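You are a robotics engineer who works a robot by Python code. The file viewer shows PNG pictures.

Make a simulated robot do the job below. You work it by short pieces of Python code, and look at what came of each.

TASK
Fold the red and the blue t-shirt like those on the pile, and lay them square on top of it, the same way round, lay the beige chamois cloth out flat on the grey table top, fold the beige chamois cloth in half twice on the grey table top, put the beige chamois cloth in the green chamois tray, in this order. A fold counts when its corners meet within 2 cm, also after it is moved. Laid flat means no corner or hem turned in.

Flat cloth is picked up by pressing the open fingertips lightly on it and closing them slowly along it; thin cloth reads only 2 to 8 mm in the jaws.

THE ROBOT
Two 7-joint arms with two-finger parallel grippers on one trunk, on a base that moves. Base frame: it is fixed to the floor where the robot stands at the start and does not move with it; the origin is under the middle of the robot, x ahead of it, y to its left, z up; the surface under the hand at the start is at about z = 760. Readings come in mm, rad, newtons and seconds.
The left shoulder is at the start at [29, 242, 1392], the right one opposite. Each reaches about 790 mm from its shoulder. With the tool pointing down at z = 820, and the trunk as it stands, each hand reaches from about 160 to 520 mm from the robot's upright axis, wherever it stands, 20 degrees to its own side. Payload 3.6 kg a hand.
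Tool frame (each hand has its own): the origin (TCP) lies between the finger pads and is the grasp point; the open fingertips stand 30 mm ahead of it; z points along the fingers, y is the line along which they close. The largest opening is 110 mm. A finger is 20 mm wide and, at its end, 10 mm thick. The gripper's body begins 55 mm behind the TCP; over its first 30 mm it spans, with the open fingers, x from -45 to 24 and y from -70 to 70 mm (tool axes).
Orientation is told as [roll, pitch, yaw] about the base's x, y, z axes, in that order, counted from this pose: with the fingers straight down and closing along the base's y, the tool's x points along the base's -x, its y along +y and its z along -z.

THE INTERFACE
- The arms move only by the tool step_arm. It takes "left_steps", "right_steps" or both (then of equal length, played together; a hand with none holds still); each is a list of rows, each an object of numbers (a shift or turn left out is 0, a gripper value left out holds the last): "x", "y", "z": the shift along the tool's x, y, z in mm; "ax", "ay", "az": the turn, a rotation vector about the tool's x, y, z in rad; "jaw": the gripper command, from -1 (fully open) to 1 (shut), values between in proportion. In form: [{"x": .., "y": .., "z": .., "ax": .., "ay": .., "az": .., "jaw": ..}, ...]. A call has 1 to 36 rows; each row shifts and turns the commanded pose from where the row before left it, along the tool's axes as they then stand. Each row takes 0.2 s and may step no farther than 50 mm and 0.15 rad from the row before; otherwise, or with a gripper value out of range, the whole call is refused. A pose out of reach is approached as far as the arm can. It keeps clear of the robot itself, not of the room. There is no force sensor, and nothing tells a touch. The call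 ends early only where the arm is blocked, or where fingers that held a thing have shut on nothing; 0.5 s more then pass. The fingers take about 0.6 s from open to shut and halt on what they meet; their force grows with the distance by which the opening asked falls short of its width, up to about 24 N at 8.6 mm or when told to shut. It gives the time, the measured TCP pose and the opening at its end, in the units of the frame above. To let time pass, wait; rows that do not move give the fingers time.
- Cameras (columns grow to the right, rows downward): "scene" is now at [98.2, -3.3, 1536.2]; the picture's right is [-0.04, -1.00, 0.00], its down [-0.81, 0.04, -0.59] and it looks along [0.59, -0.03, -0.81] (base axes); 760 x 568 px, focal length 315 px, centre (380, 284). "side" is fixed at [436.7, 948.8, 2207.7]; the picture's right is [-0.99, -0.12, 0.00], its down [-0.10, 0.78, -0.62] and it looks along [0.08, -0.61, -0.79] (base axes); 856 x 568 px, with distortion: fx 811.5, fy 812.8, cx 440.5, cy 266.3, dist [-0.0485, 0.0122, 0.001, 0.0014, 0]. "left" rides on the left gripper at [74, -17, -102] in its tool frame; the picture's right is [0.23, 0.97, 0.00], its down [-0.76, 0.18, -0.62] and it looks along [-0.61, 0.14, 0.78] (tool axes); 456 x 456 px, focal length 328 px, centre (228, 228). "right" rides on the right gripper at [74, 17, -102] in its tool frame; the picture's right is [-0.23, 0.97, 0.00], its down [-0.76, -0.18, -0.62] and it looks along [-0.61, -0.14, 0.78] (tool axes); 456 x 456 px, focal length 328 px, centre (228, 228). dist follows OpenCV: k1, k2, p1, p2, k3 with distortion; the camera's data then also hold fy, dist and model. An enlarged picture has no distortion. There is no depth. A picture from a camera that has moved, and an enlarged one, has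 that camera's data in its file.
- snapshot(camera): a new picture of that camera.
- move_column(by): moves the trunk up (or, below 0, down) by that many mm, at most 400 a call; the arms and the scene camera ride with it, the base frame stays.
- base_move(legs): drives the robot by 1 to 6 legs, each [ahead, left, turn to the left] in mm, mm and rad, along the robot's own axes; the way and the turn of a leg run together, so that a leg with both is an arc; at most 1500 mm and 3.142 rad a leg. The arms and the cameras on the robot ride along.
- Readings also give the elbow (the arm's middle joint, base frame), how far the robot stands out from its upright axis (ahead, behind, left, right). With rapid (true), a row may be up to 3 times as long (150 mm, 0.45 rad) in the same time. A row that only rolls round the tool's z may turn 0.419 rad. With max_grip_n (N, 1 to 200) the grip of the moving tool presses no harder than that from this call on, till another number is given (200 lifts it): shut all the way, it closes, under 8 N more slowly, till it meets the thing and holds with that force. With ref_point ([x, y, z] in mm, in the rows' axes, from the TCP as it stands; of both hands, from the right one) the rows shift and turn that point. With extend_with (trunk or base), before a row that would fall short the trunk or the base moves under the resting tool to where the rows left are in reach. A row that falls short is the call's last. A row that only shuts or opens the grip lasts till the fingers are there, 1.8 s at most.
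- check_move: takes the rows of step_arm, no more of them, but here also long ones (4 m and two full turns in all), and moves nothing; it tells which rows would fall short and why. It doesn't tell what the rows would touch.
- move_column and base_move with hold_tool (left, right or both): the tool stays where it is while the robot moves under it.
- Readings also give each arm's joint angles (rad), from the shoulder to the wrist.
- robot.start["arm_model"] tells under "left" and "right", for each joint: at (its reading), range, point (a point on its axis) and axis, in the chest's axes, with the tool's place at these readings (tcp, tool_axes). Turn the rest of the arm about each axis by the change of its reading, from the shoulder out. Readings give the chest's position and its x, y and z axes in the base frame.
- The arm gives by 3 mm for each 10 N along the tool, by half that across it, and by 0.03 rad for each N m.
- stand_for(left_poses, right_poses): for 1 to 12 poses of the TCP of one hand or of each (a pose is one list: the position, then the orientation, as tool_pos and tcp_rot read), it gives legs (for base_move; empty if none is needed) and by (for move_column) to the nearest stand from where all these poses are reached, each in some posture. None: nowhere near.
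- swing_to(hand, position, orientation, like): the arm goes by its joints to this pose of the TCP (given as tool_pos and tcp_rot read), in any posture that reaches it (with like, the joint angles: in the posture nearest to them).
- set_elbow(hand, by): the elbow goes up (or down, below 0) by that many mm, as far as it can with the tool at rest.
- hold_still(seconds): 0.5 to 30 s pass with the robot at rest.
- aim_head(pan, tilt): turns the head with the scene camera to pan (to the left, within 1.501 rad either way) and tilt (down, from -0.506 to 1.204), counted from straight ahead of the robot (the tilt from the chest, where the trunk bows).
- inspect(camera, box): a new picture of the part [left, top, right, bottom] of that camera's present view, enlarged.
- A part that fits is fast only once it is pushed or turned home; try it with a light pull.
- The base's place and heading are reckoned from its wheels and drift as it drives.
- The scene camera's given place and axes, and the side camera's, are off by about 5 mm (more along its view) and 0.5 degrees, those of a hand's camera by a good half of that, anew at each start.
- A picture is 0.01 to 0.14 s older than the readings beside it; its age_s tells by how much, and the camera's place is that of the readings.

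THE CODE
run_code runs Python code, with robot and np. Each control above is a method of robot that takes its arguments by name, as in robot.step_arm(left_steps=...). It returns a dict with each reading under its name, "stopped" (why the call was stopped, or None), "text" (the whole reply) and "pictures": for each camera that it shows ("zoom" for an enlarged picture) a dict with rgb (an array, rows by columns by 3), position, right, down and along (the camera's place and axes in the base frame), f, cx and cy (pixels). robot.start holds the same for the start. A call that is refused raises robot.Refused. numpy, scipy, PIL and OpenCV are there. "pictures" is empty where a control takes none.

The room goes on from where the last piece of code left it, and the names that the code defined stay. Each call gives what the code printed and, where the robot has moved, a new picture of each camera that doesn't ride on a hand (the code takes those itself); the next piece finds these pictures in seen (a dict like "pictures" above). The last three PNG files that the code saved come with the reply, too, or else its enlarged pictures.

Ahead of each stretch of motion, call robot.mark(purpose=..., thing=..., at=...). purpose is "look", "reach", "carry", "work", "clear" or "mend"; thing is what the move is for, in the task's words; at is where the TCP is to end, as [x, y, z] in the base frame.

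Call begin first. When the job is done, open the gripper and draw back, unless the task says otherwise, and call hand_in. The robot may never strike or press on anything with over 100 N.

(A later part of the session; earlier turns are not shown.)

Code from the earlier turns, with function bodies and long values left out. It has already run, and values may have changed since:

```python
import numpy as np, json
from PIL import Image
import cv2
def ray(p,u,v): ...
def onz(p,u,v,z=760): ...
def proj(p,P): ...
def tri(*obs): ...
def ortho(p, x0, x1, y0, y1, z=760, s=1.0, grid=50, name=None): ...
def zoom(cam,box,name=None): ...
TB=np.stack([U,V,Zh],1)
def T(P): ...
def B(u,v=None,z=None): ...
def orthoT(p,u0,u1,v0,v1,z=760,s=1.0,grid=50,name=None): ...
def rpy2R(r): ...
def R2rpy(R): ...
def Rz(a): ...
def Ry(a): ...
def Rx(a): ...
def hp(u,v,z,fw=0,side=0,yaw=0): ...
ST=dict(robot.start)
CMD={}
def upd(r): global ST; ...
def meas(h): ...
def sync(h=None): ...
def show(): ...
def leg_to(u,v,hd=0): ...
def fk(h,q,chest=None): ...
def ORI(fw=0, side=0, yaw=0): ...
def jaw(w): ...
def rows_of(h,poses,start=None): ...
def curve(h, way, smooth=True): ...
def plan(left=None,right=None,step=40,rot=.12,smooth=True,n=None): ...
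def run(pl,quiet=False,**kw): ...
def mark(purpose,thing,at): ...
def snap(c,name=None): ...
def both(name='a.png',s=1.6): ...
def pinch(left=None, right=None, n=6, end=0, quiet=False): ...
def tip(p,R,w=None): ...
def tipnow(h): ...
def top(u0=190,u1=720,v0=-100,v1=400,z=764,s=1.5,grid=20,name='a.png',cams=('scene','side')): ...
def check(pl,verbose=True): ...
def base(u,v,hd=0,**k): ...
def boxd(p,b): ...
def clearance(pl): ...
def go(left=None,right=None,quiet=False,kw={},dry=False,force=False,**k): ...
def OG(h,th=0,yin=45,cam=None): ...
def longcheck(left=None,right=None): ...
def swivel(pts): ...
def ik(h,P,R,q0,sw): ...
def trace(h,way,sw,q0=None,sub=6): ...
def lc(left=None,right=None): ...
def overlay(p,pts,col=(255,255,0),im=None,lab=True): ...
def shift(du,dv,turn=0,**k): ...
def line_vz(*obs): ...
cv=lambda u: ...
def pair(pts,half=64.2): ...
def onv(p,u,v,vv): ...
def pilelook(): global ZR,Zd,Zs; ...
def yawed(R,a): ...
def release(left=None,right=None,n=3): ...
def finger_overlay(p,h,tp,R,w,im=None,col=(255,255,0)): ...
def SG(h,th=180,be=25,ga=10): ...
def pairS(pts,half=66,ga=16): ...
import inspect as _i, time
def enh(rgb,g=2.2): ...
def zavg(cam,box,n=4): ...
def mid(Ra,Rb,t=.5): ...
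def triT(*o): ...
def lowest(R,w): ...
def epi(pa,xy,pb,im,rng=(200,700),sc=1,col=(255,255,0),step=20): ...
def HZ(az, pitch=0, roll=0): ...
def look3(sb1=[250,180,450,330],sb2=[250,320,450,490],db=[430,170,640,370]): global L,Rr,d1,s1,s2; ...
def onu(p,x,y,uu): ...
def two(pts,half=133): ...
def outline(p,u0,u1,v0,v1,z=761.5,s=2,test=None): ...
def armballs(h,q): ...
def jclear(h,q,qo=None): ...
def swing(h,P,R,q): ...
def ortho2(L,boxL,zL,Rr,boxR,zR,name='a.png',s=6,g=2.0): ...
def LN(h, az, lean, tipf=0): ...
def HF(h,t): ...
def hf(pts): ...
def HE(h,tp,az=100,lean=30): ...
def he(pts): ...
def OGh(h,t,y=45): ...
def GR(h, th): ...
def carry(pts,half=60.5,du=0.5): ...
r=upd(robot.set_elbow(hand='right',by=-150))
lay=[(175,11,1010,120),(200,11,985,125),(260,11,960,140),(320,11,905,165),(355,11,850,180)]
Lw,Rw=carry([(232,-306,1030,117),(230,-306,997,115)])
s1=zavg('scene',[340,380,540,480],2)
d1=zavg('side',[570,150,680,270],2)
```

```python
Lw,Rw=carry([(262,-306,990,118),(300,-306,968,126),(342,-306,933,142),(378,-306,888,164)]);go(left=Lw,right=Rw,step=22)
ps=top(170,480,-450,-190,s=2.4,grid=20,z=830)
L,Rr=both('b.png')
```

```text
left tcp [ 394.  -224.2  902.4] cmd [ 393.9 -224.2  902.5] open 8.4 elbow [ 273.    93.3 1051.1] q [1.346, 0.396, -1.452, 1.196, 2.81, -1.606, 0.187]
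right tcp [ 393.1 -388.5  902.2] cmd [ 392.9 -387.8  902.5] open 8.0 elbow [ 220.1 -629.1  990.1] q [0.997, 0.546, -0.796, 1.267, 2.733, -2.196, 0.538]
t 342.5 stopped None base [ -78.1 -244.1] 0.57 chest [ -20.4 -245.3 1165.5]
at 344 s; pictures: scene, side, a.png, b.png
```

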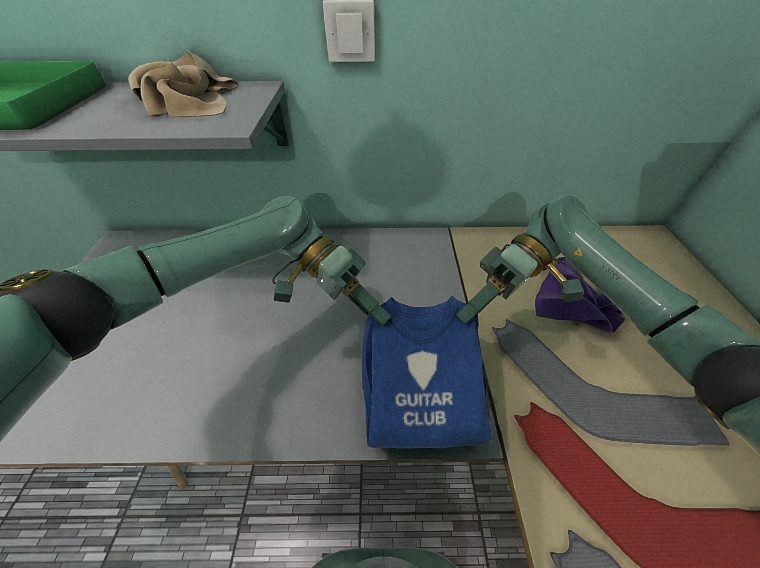

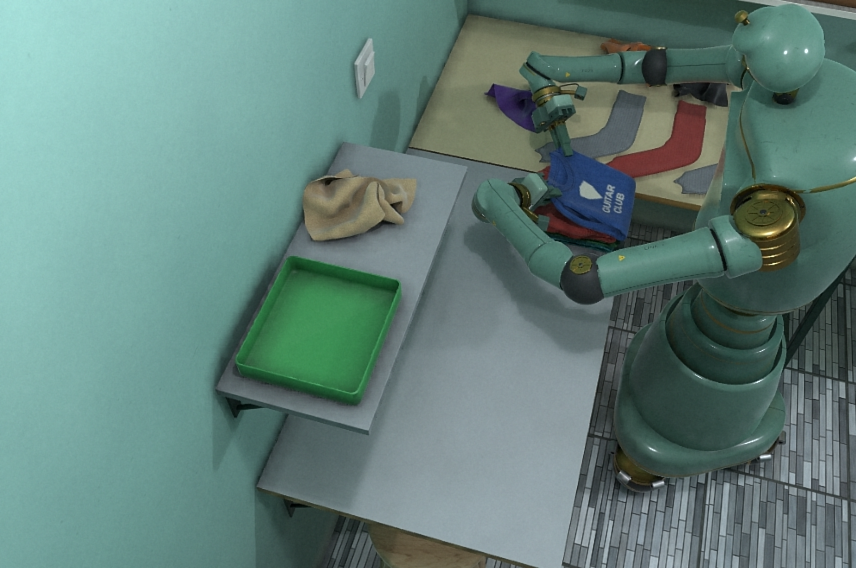

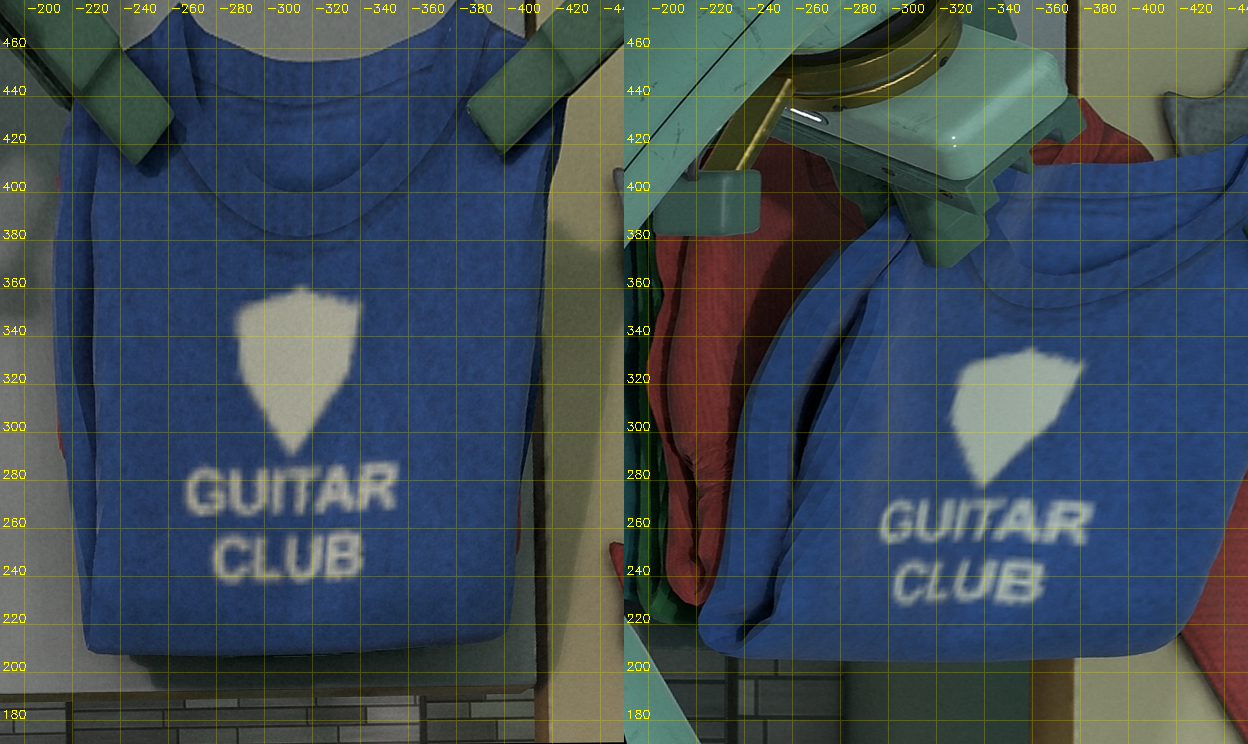

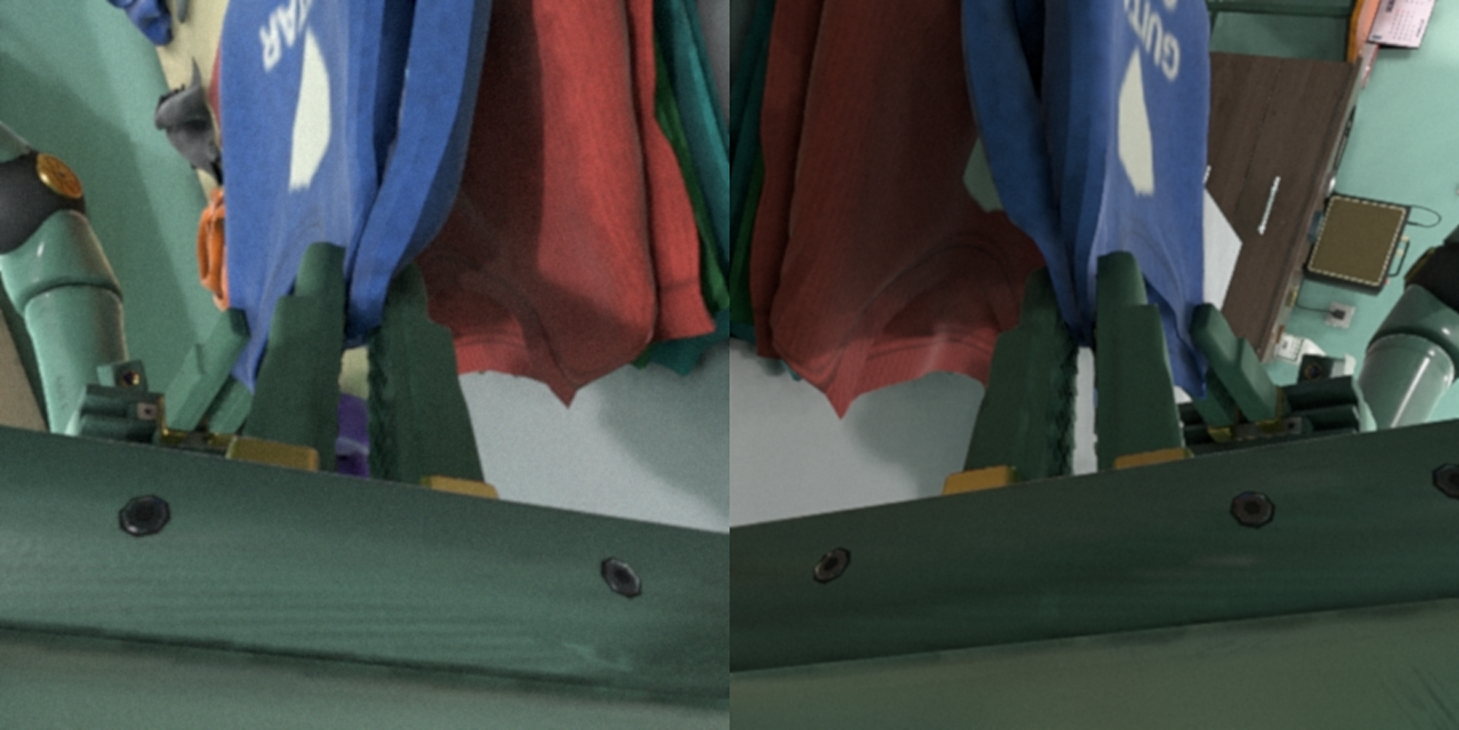

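```python
Lw,Rw=carry([(393,-308,881,170),(400,-309,862,177),(401,-309,847,180)]);go(left=Lw,right=Rw,step=10)
ps=top(170,480,-450,-190,s=2.4,grid=20,z=835)
L,Rr=snap('left'),snap('right')
Image.fromarray(cv2.resize(np.hstack([enh(L['rgb'],1.6),enh(Rr['rgb'],1.8)]),None,fx=1.6,fy=1.6,interpolation=cv2.INTER_CUBIC)).save('b.png')
```

```text
left tcp [ 418.6 -227.7  859.5] cmd [ 418.2 -227.1  859.7] open 8.4 elbow [ 274.4   30.5 1021.9] q [1.248, 0.192, -1.314, 0.763, 2.859, -1.901, 0.342]
right tcp [ 417.2 -391.9  859.9] cmd [ 417.2 -390.9  859.7] open 8.0 elbow [ 245.8 -590.7  995.8] q [1.08, 0.419, -0.901, 0.876, 2.824, -2.316, 0.569]
t 348.6 stopped None base [ -78.1 -244.1] 0.57 chest [ -20.6 -245.2 1165.3]
at 349 s; pictures: scene, side, a.png, b.png
```

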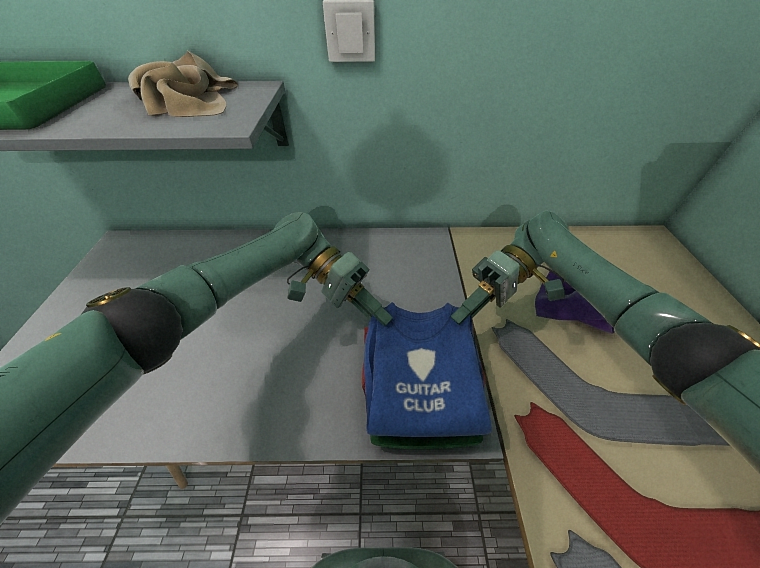

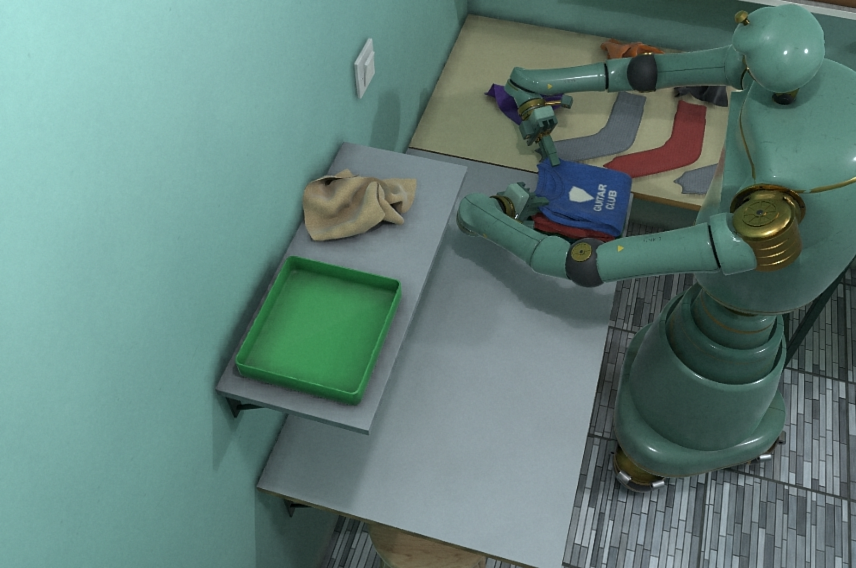

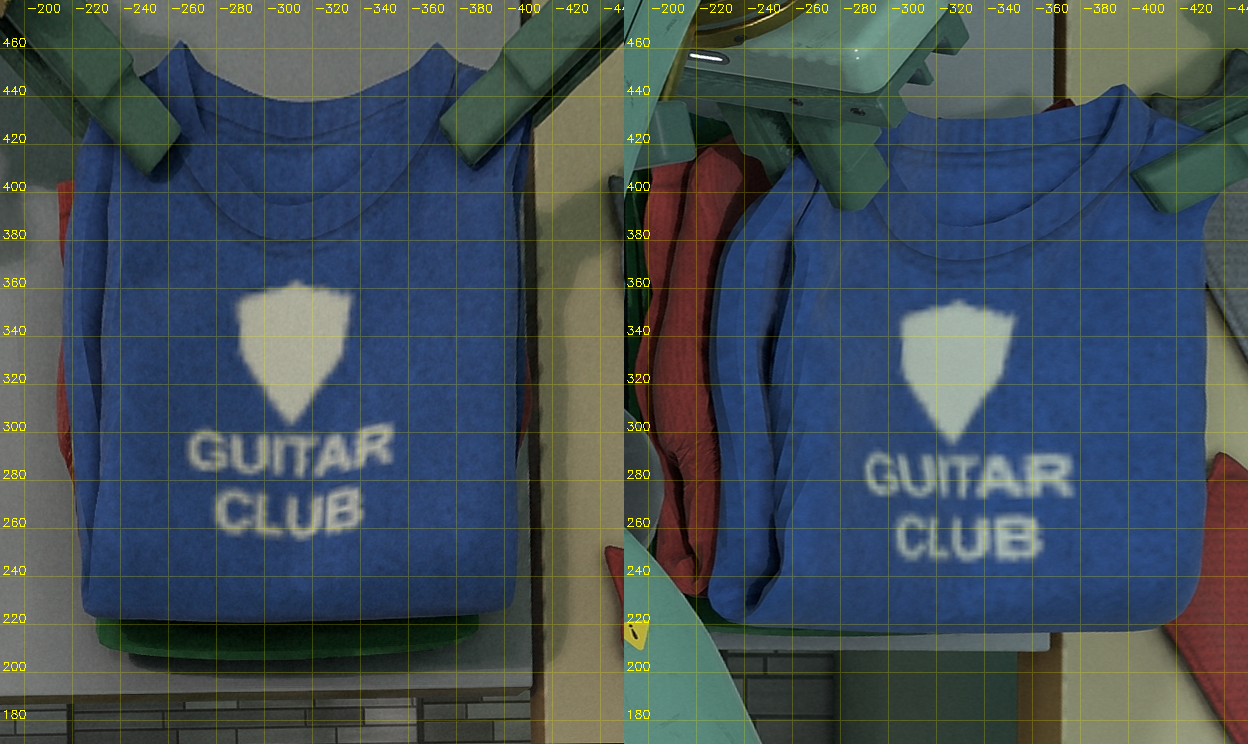

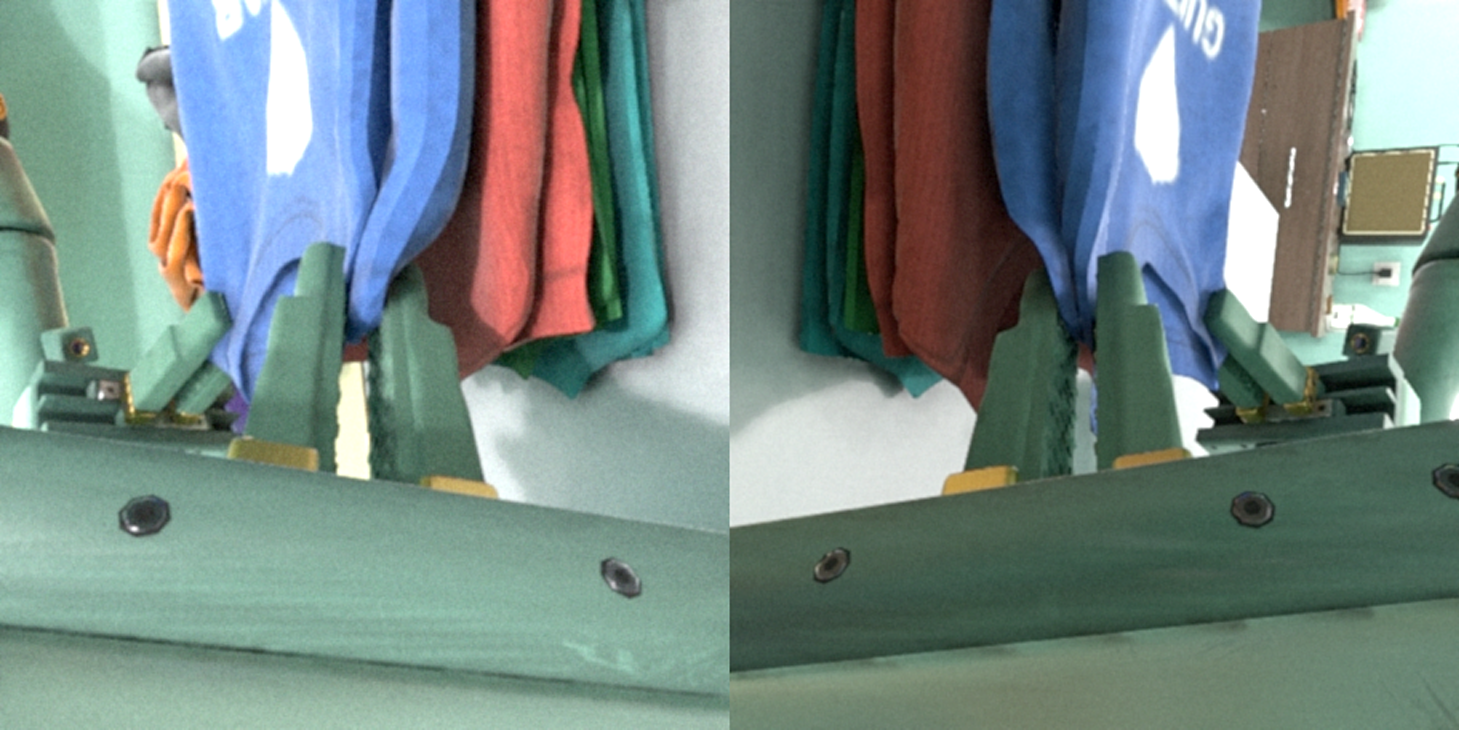

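```python
mark('clear','blue t-shirt',(425,-309,870))
Gl,Gr=CMD['left'][1],CMD['right'][1]
tl=tipnow('left')-6*(Gl[:,1]@TB);tr=tipnow('right')+6*(Gr[:,1]@TB)
print(tl,tr)
run({'left':[(B(tip(tl,Gl)[0]),Gl,24)]*2,'right':[(B(tip(tr,Gr)[0]),Gr,24)]*2},True)
go(left=[tip(tl+[0,22,-1],SG('left',180,26,36),24),tip(tl+[2,50,0],SG('left',180,27,33),24),tip(tl+[5,75,15],SG('left',180,30,28),24)],
   right=[tip(tr+[0,-22,-1],SG('right',180,26,36),24),tip(tr+[2,-50,0],SG('right',180,27,33),24),tip(tr+[5,-70,15],SG('right',180,30,28),24)],step=[10,12,20])
time.sleep(1)
ps=top(170,480,-450,-190,s=2.4,grid=20,z=835)
L,Rr=snap('left'),snap('right')
Image.fromarray(cv2.resize(np.hstack([enh(L['rgb'],1.6),enh(Rr['rgb'],1.8)]),None,fx=1.6,fy=1.6,interpolation=cv2.INTER_CUBIC)).save('b.png')
```

```text
[ 399.9388613  -250.49816641  852.43784672] [ 398.9388613  -367.50183359  852.43784672]
left tcp [ 417.6 -153.5  882.7] cmd [ 417.1 -152.6  882.4] open 24.5 elbow [ 236.4  121.  1003.9] q [1.103, 0.482, -1.031, 1.185, 2.601, -1.813, 0.569]
right tcp [ 416.5 -461.6  882. ] cmd [ 416.1 -460.4  882.4] open 24.1 elbow [ 209.6 -658.9 1004.2] q [1.009, 0.66, -0.815, 1.124, 2.758, -2.171, 0.614]
t 351.7 stopped None base [ -78.1 -244.1] 0.57 chest [ -20.3 -245.3 1165.5]
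at 352 s; pictures: scene, side, a.png, b.png
```

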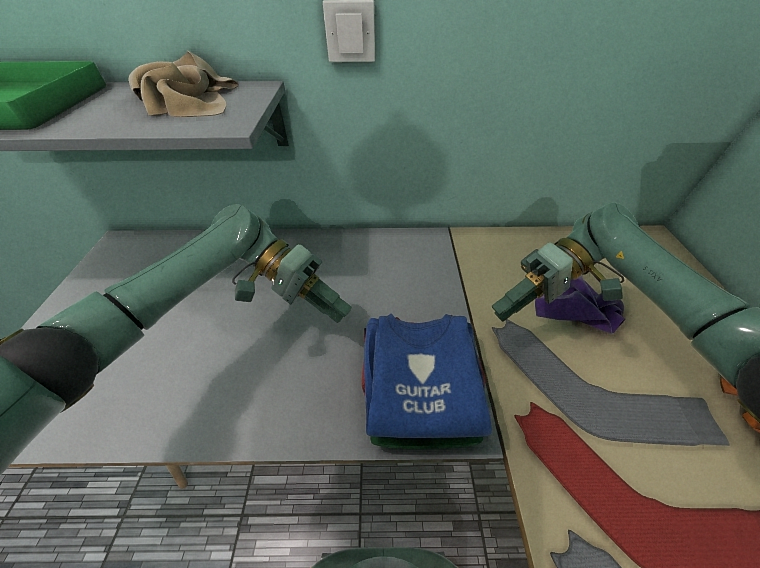

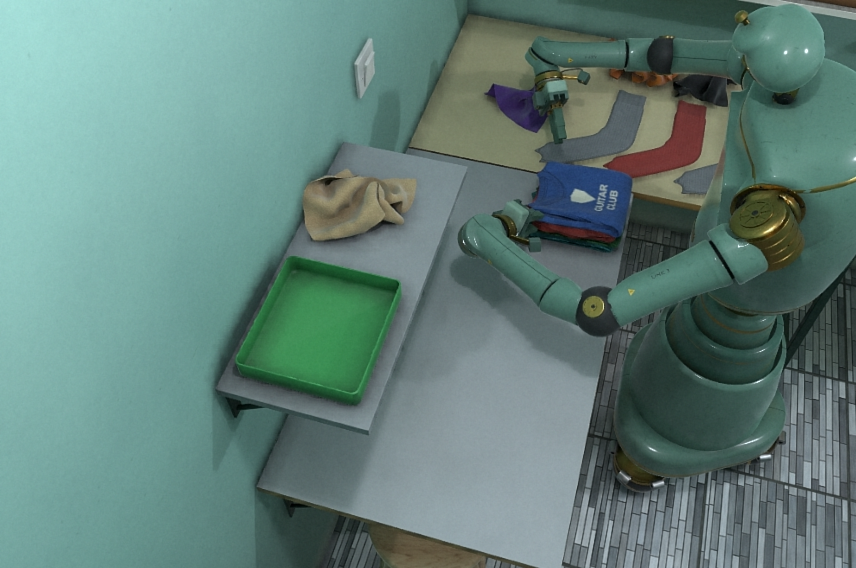

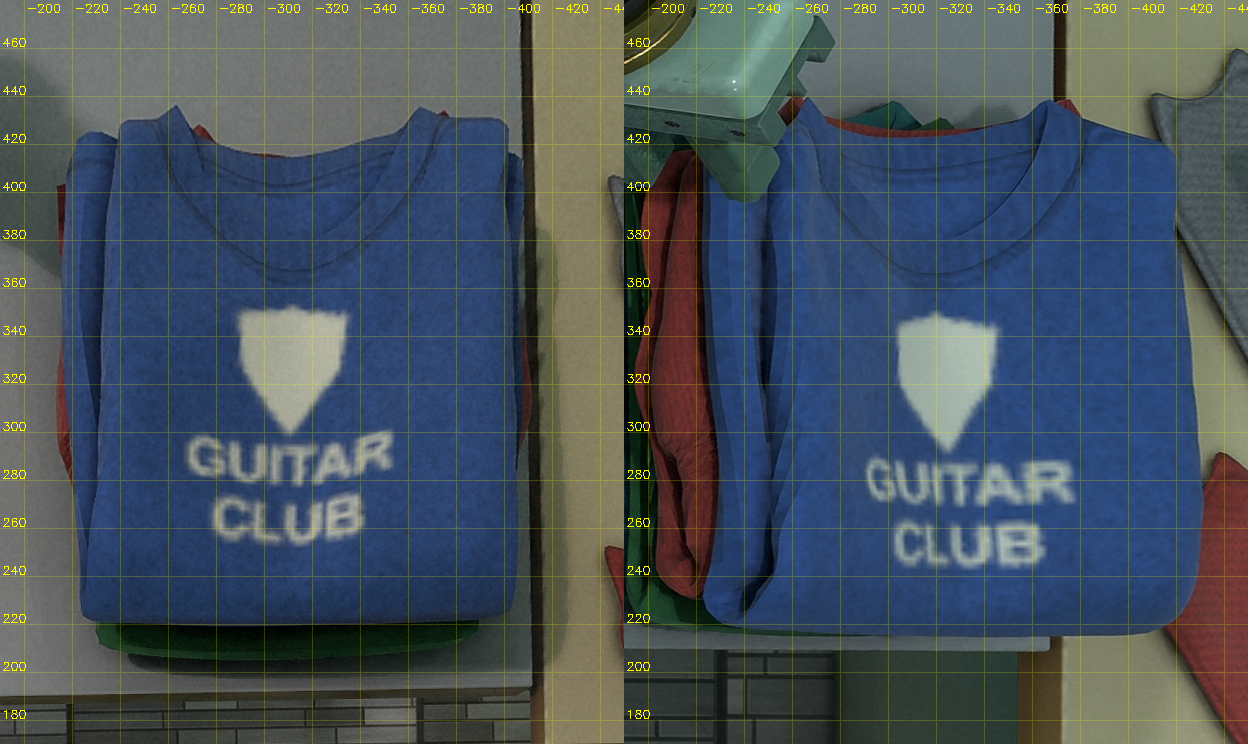

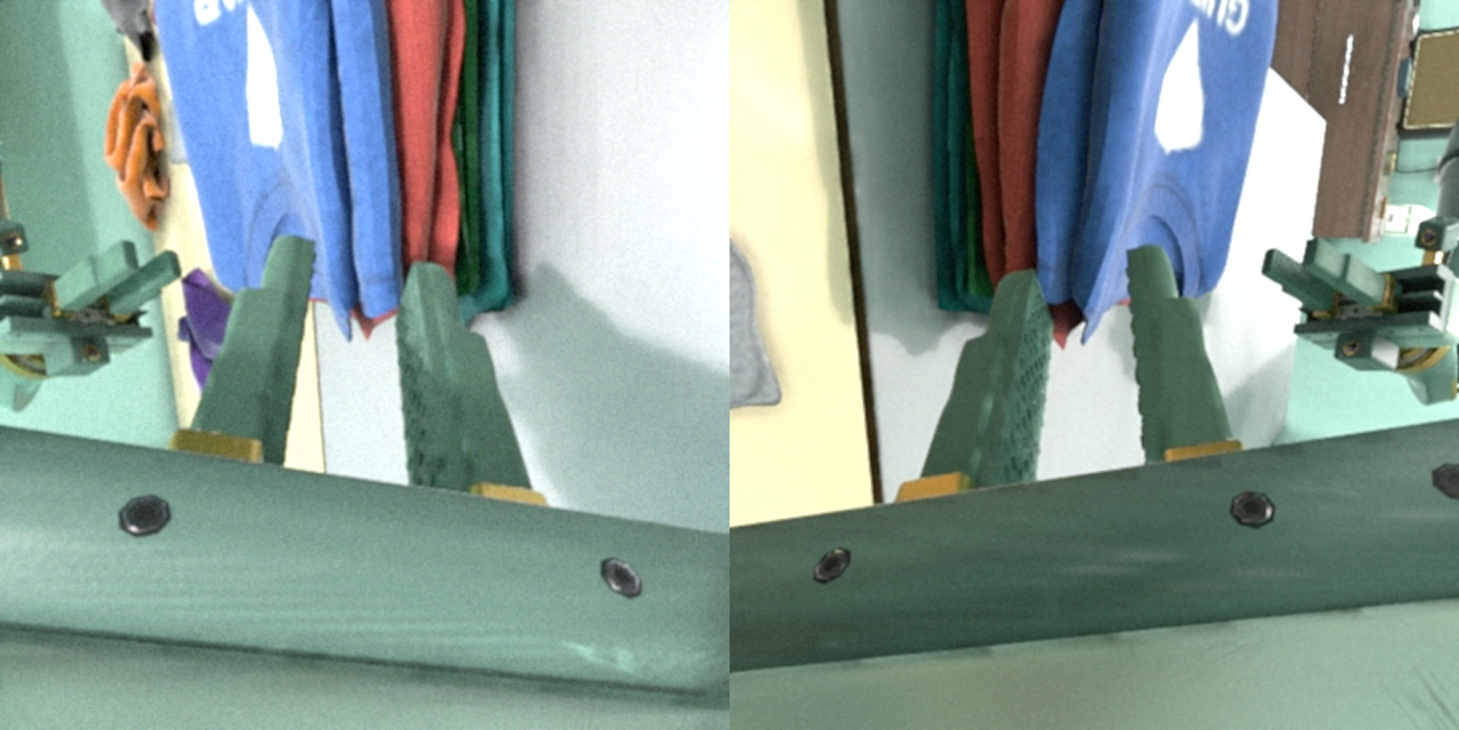

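```python
s1=zavg('scene',[355,300,425,352],3);s2=zavg('scene',[430,300,500,352],3)
Image.fromarray(np.hstack([enh(s1['rgb'],1.9),enh(s2['rgb'],1.9)])).save('a.png')
a1=zavg('left',[180,120,300,240]);a2=zavg('right',[150,120,270,240])
Image.fromarray(cv2.resize(np.hstack([enh(a1['rgb'],1.6),enh(a2['rgb'],1.8)]),None,fx=1.6,fy=1.6,interpolation=cv2.INTER_CUBIC)).save('b.png')
d1=zavg('side',[515,150,640,260],3);Image.fromarray(cv2.resize(enh(d1['rgb'],1.6),None,fx=1.6,fy=1.6,interpolation=cv2.INTER_CUBIC)).save('c.png')
```

```text
at 352 s; pictures: a.png, b.png, c.png
```

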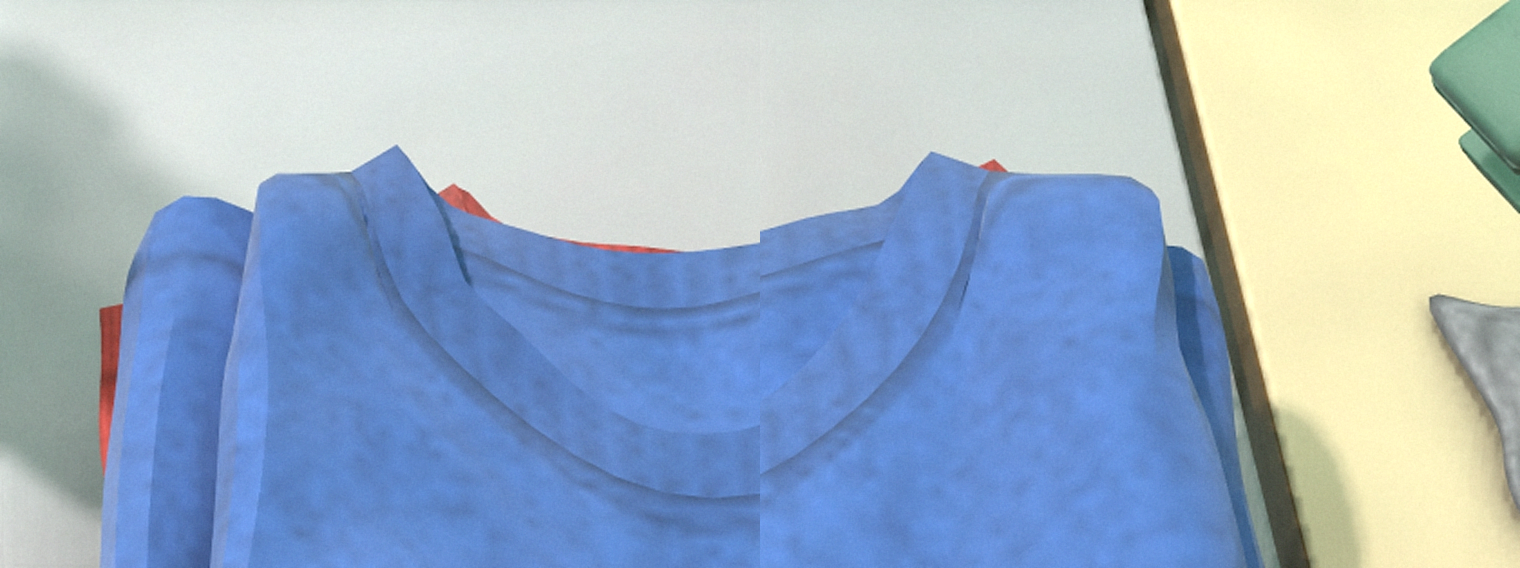

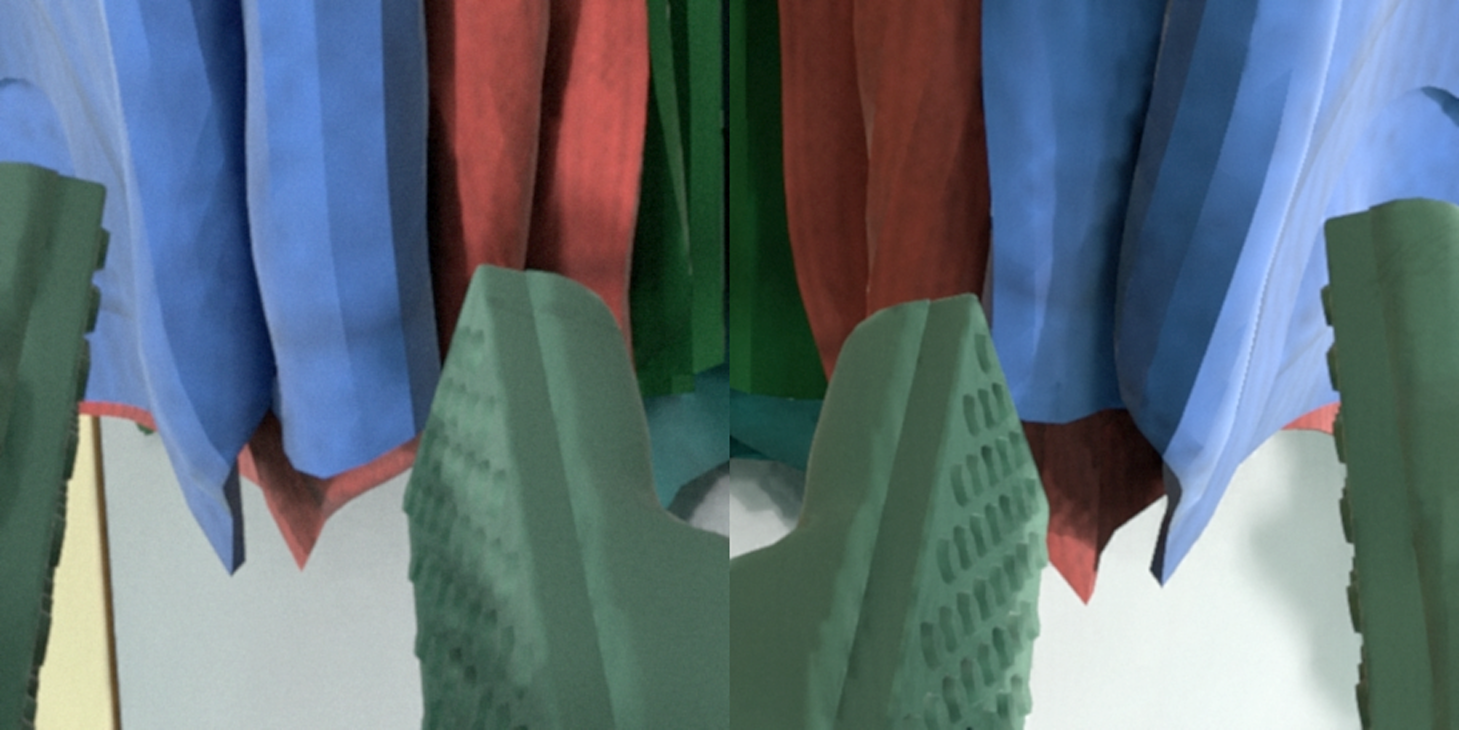

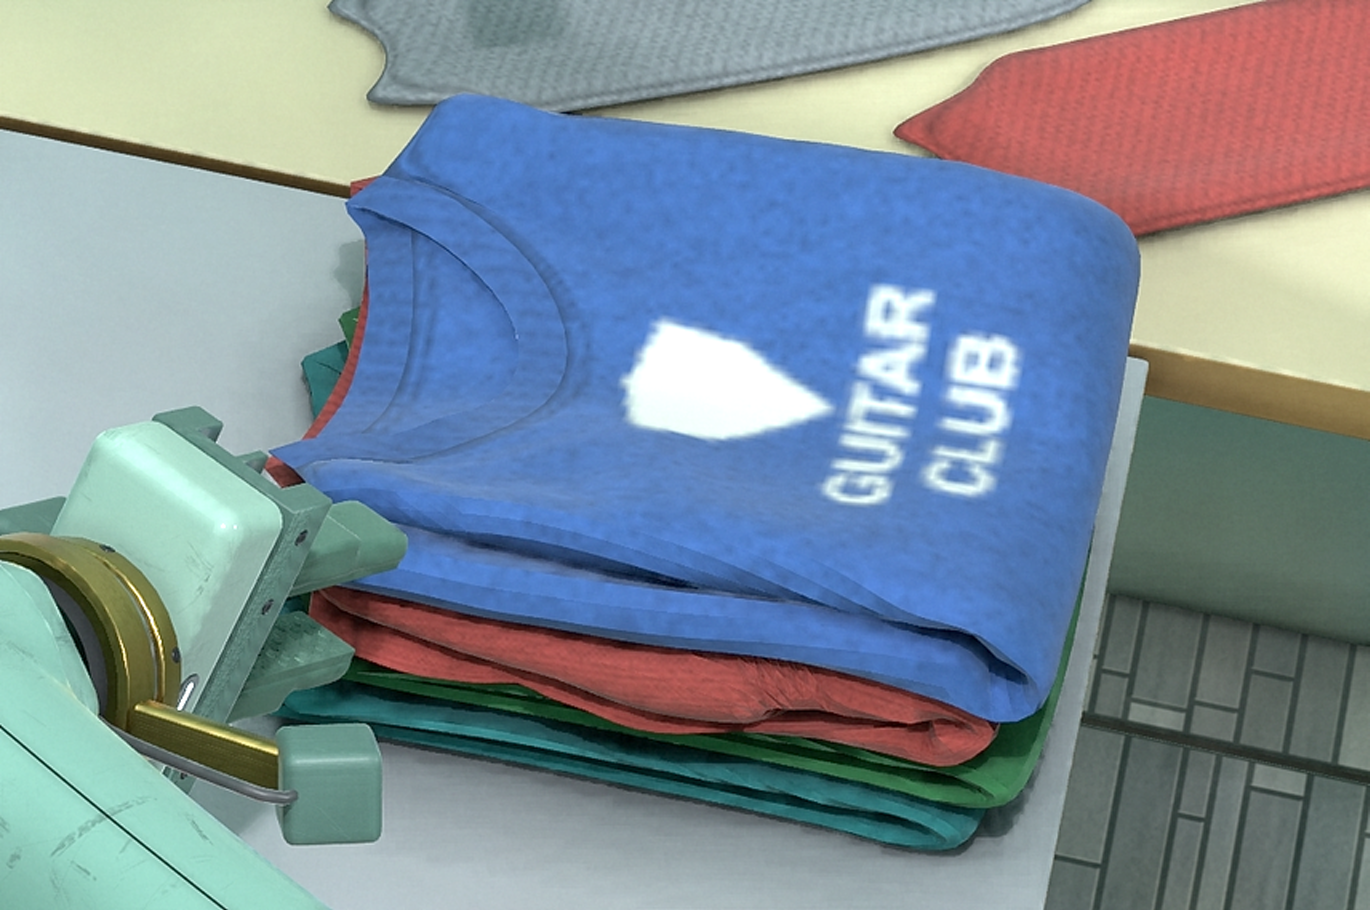

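```python
k=1.6
for n_,a,b in [('collarL',(233,574),(398,146)),('hem1',(325,478),(186,196)),('hem2',(360,467),(155,215)),('hem0',(283,455),(218,198)),('sh',(215,488),(275,173)),('sh2',(240,450),(260,185)),('sh3',(180,455),(275,173)),('redtip',(303,570),(455,184))]:
    print(n_,triT((a1,a[0]/k,a[1]/k),(s1,*b)))
for n_,a,b in [('collarR',(1160,585),(932,152)),('hem',(1060,423),(1185,247)),('hem2',(1025,420),(1203,260)),('sh',(1165,458),(1158,198)),('sh2',(1180,490),(1130,177)),('redtip',(1087,604),(995,160))]:
    print(n_,triT((a2,(a[0]-730)/k,a[1]/k),(s2,b[0]-760,b[1])))
im1=cv2.resize(enh(a1['rgb'],1.8),None,fx=2,fy=2,interpolation=cv2.INTER_CUBIC)
for xy,c in(((260,185),(255,255,0)),((155,215),(255,0,0))): epi(s1,xy,a1,im1,(570,630),2,c,6)
im2=cv2.resize(enh(a2['rgb'],2.0),None,fx=2,fy=2,interpolation=cv2.INTER_CUBIC)
for xy,c in(((1158-760,198),(255,255,0)),((1203-760,260),(255,0,0))): epi(s2,xy,a2,im2,(585,650),2,c,6)
Image.fromarray(np.hstack([im1,im2])).save('b.png')
```

```text
collarL (array([ 444.3, -264.1,  822.5]), [0.8, 0.8])
hem1 (array([ 426.2, -227.2,  832.2]), [0.9, 0.9])
hem2 (array([ 424.1, -222. ,  830.7]), [0.3, 0.3])
hem0 (array([ 424.3, -232.7,  834.1]), [1.0, 1.0])
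sh (array([ 428.4, -242.5,  836.8]), [0.4, 0.4])
sh2 (array([ 425. , -239.7,  835.9]), [1.7, 1.7])
sh3 (array([ 424.5, -242.4,  841.5]), [0.9, 0.9])
redtip (array([ 448.1, -274.9,  805.2]), [1.0, 1.0])
collarR (array([ 443.6, -368.7,  820.2]), [2.2, 2.2])
hem (array([ 417.7, -406.1,  831.4]), [0.7, 0.7])
hem2 (array([ 417. , -409.4,  829.3]), [0.4, 0.4])
sh (array([ 421.2, -400.3,  840.4]), [1.0, 1.0])
sh2 (array([ 425.4, -396.4,  840.1]), [1.3, 1.3])
redtip (array([ 444.2, -380.3,  817.5]), [2.0, 2.0])
at 352 s; pictures: b.png
```

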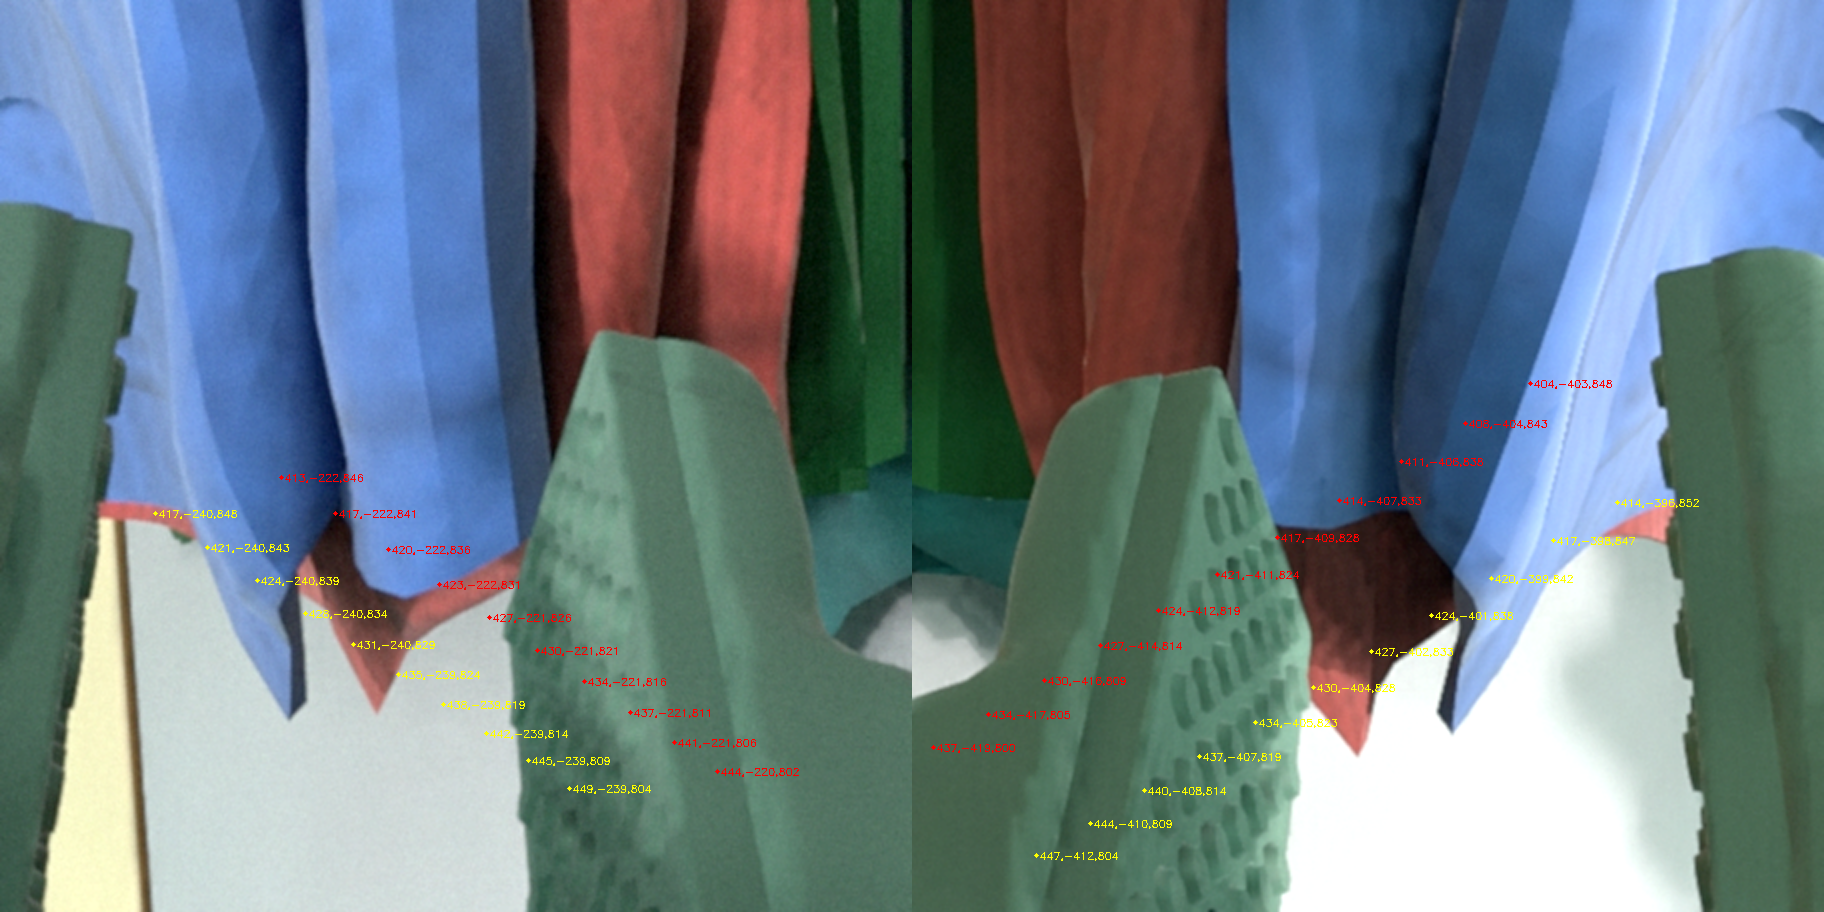

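```python
import inspect as _i
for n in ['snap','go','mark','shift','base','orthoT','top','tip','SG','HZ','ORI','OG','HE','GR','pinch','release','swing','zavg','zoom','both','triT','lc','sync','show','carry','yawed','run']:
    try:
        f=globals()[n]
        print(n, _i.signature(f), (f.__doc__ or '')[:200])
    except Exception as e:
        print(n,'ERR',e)
p=robot.snapshot(camera='scene')['pictures']['scene']
from PIL import Image
Image.fromarray(p['rgb']).save('scene_now.png')
p2=robot.snapshot(camera='side')['pictures']['side']
Image.fromarray(p2['rgb']).save('side_now.png')
```

```text
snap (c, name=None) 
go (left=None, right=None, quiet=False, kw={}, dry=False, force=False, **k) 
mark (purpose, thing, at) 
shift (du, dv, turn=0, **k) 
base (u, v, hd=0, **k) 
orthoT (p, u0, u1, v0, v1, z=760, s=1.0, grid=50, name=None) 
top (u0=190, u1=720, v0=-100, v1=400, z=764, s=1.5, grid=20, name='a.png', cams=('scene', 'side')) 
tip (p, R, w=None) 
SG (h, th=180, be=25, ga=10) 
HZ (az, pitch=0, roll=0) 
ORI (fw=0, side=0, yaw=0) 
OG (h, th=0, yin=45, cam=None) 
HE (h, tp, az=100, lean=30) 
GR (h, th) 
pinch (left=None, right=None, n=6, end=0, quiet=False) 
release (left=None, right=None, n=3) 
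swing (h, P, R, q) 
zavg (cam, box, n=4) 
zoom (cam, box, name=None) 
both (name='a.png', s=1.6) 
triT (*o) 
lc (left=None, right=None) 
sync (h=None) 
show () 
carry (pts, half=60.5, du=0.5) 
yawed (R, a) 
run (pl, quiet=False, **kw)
at 352 s; pictures: scene_now.png, side_now.png
```

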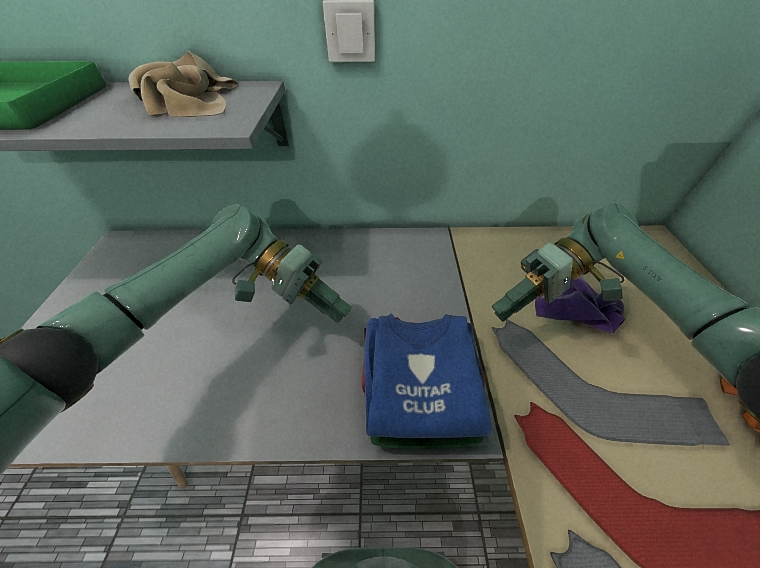

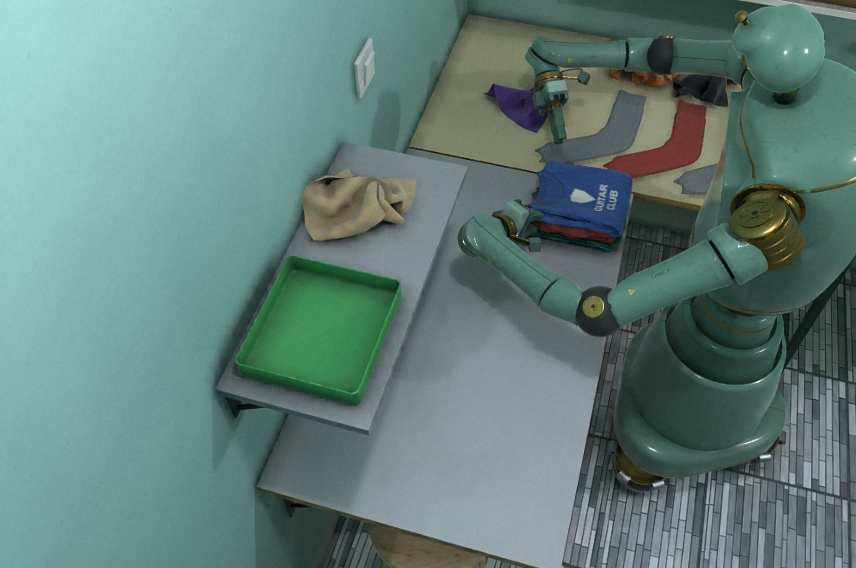

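```python
import dis
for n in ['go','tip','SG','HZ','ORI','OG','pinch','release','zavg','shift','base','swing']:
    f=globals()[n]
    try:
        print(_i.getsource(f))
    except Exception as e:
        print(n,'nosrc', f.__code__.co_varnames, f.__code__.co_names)
z1=zavg('scene',[340,290,520,470],4)
z2=zavg('scene',[115,30,255,135],4)
z3=zavg('side',[290,150,430,255],4)
print(type(z1))
```

```text
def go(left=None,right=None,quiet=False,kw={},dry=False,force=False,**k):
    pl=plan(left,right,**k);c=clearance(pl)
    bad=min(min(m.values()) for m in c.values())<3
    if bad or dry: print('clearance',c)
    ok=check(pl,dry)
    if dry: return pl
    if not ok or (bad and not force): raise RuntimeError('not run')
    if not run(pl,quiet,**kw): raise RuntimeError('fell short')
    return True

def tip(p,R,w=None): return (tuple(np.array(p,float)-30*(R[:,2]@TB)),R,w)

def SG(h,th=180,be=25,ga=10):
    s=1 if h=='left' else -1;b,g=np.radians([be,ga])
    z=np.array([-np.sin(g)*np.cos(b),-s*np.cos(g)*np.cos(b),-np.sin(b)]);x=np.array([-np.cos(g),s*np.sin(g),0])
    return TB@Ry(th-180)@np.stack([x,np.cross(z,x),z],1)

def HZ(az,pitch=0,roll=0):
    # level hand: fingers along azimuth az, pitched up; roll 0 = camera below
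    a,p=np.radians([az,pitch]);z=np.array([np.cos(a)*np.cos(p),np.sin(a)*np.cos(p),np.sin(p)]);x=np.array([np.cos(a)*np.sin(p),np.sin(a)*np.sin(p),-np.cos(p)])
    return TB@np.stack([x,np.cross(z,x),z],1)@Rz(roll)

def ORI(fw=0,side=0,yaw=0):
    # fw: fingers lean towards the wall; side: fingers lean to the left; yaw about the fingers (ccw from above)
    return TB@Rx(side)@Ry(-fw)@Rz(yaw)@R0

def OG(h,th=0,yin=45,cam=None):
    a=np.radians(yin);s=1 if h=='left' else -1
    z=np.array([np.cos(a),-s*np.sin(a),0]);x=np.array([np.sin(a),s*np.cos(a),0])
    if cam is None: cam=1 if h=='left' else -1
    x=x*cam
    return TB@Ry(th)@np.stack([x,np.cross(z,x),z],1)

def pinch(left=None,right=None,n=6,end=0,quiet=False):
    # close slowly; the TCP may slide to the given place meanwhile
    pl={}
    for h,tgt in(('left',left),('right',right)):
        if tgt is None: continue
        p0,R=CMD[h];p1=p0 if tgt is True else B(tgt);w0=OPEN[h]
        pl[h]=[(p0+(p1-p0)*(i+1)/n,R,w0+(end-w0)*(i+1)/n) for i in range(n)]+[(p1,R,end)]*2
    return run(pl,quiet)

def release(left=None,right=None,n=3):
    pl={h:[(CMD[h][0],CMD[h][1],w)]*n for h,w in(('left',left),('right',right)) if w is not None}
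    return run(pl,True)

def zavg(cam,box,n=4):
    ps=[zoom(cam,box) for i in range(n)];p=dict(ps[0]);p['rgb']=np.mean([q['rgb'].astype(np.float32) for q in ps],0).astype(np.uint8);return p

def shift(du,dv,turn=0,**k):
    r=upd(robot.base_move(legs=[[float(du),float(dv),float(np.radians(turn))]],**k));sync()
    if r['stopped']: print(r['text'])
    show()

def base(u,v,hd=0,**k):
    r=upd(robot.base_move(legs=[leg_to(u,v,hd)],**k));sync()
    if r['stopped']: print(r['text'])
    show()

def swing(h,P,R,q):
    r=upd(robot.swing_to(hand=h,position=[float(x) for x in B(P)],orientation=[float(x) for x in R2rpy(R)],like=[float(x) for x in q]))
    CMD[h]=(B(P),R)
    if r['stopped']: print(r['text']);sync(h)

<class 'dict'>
at 352 s; pictures: 933_zoom.png, 934_zoom.png, 935_zoom.png
```

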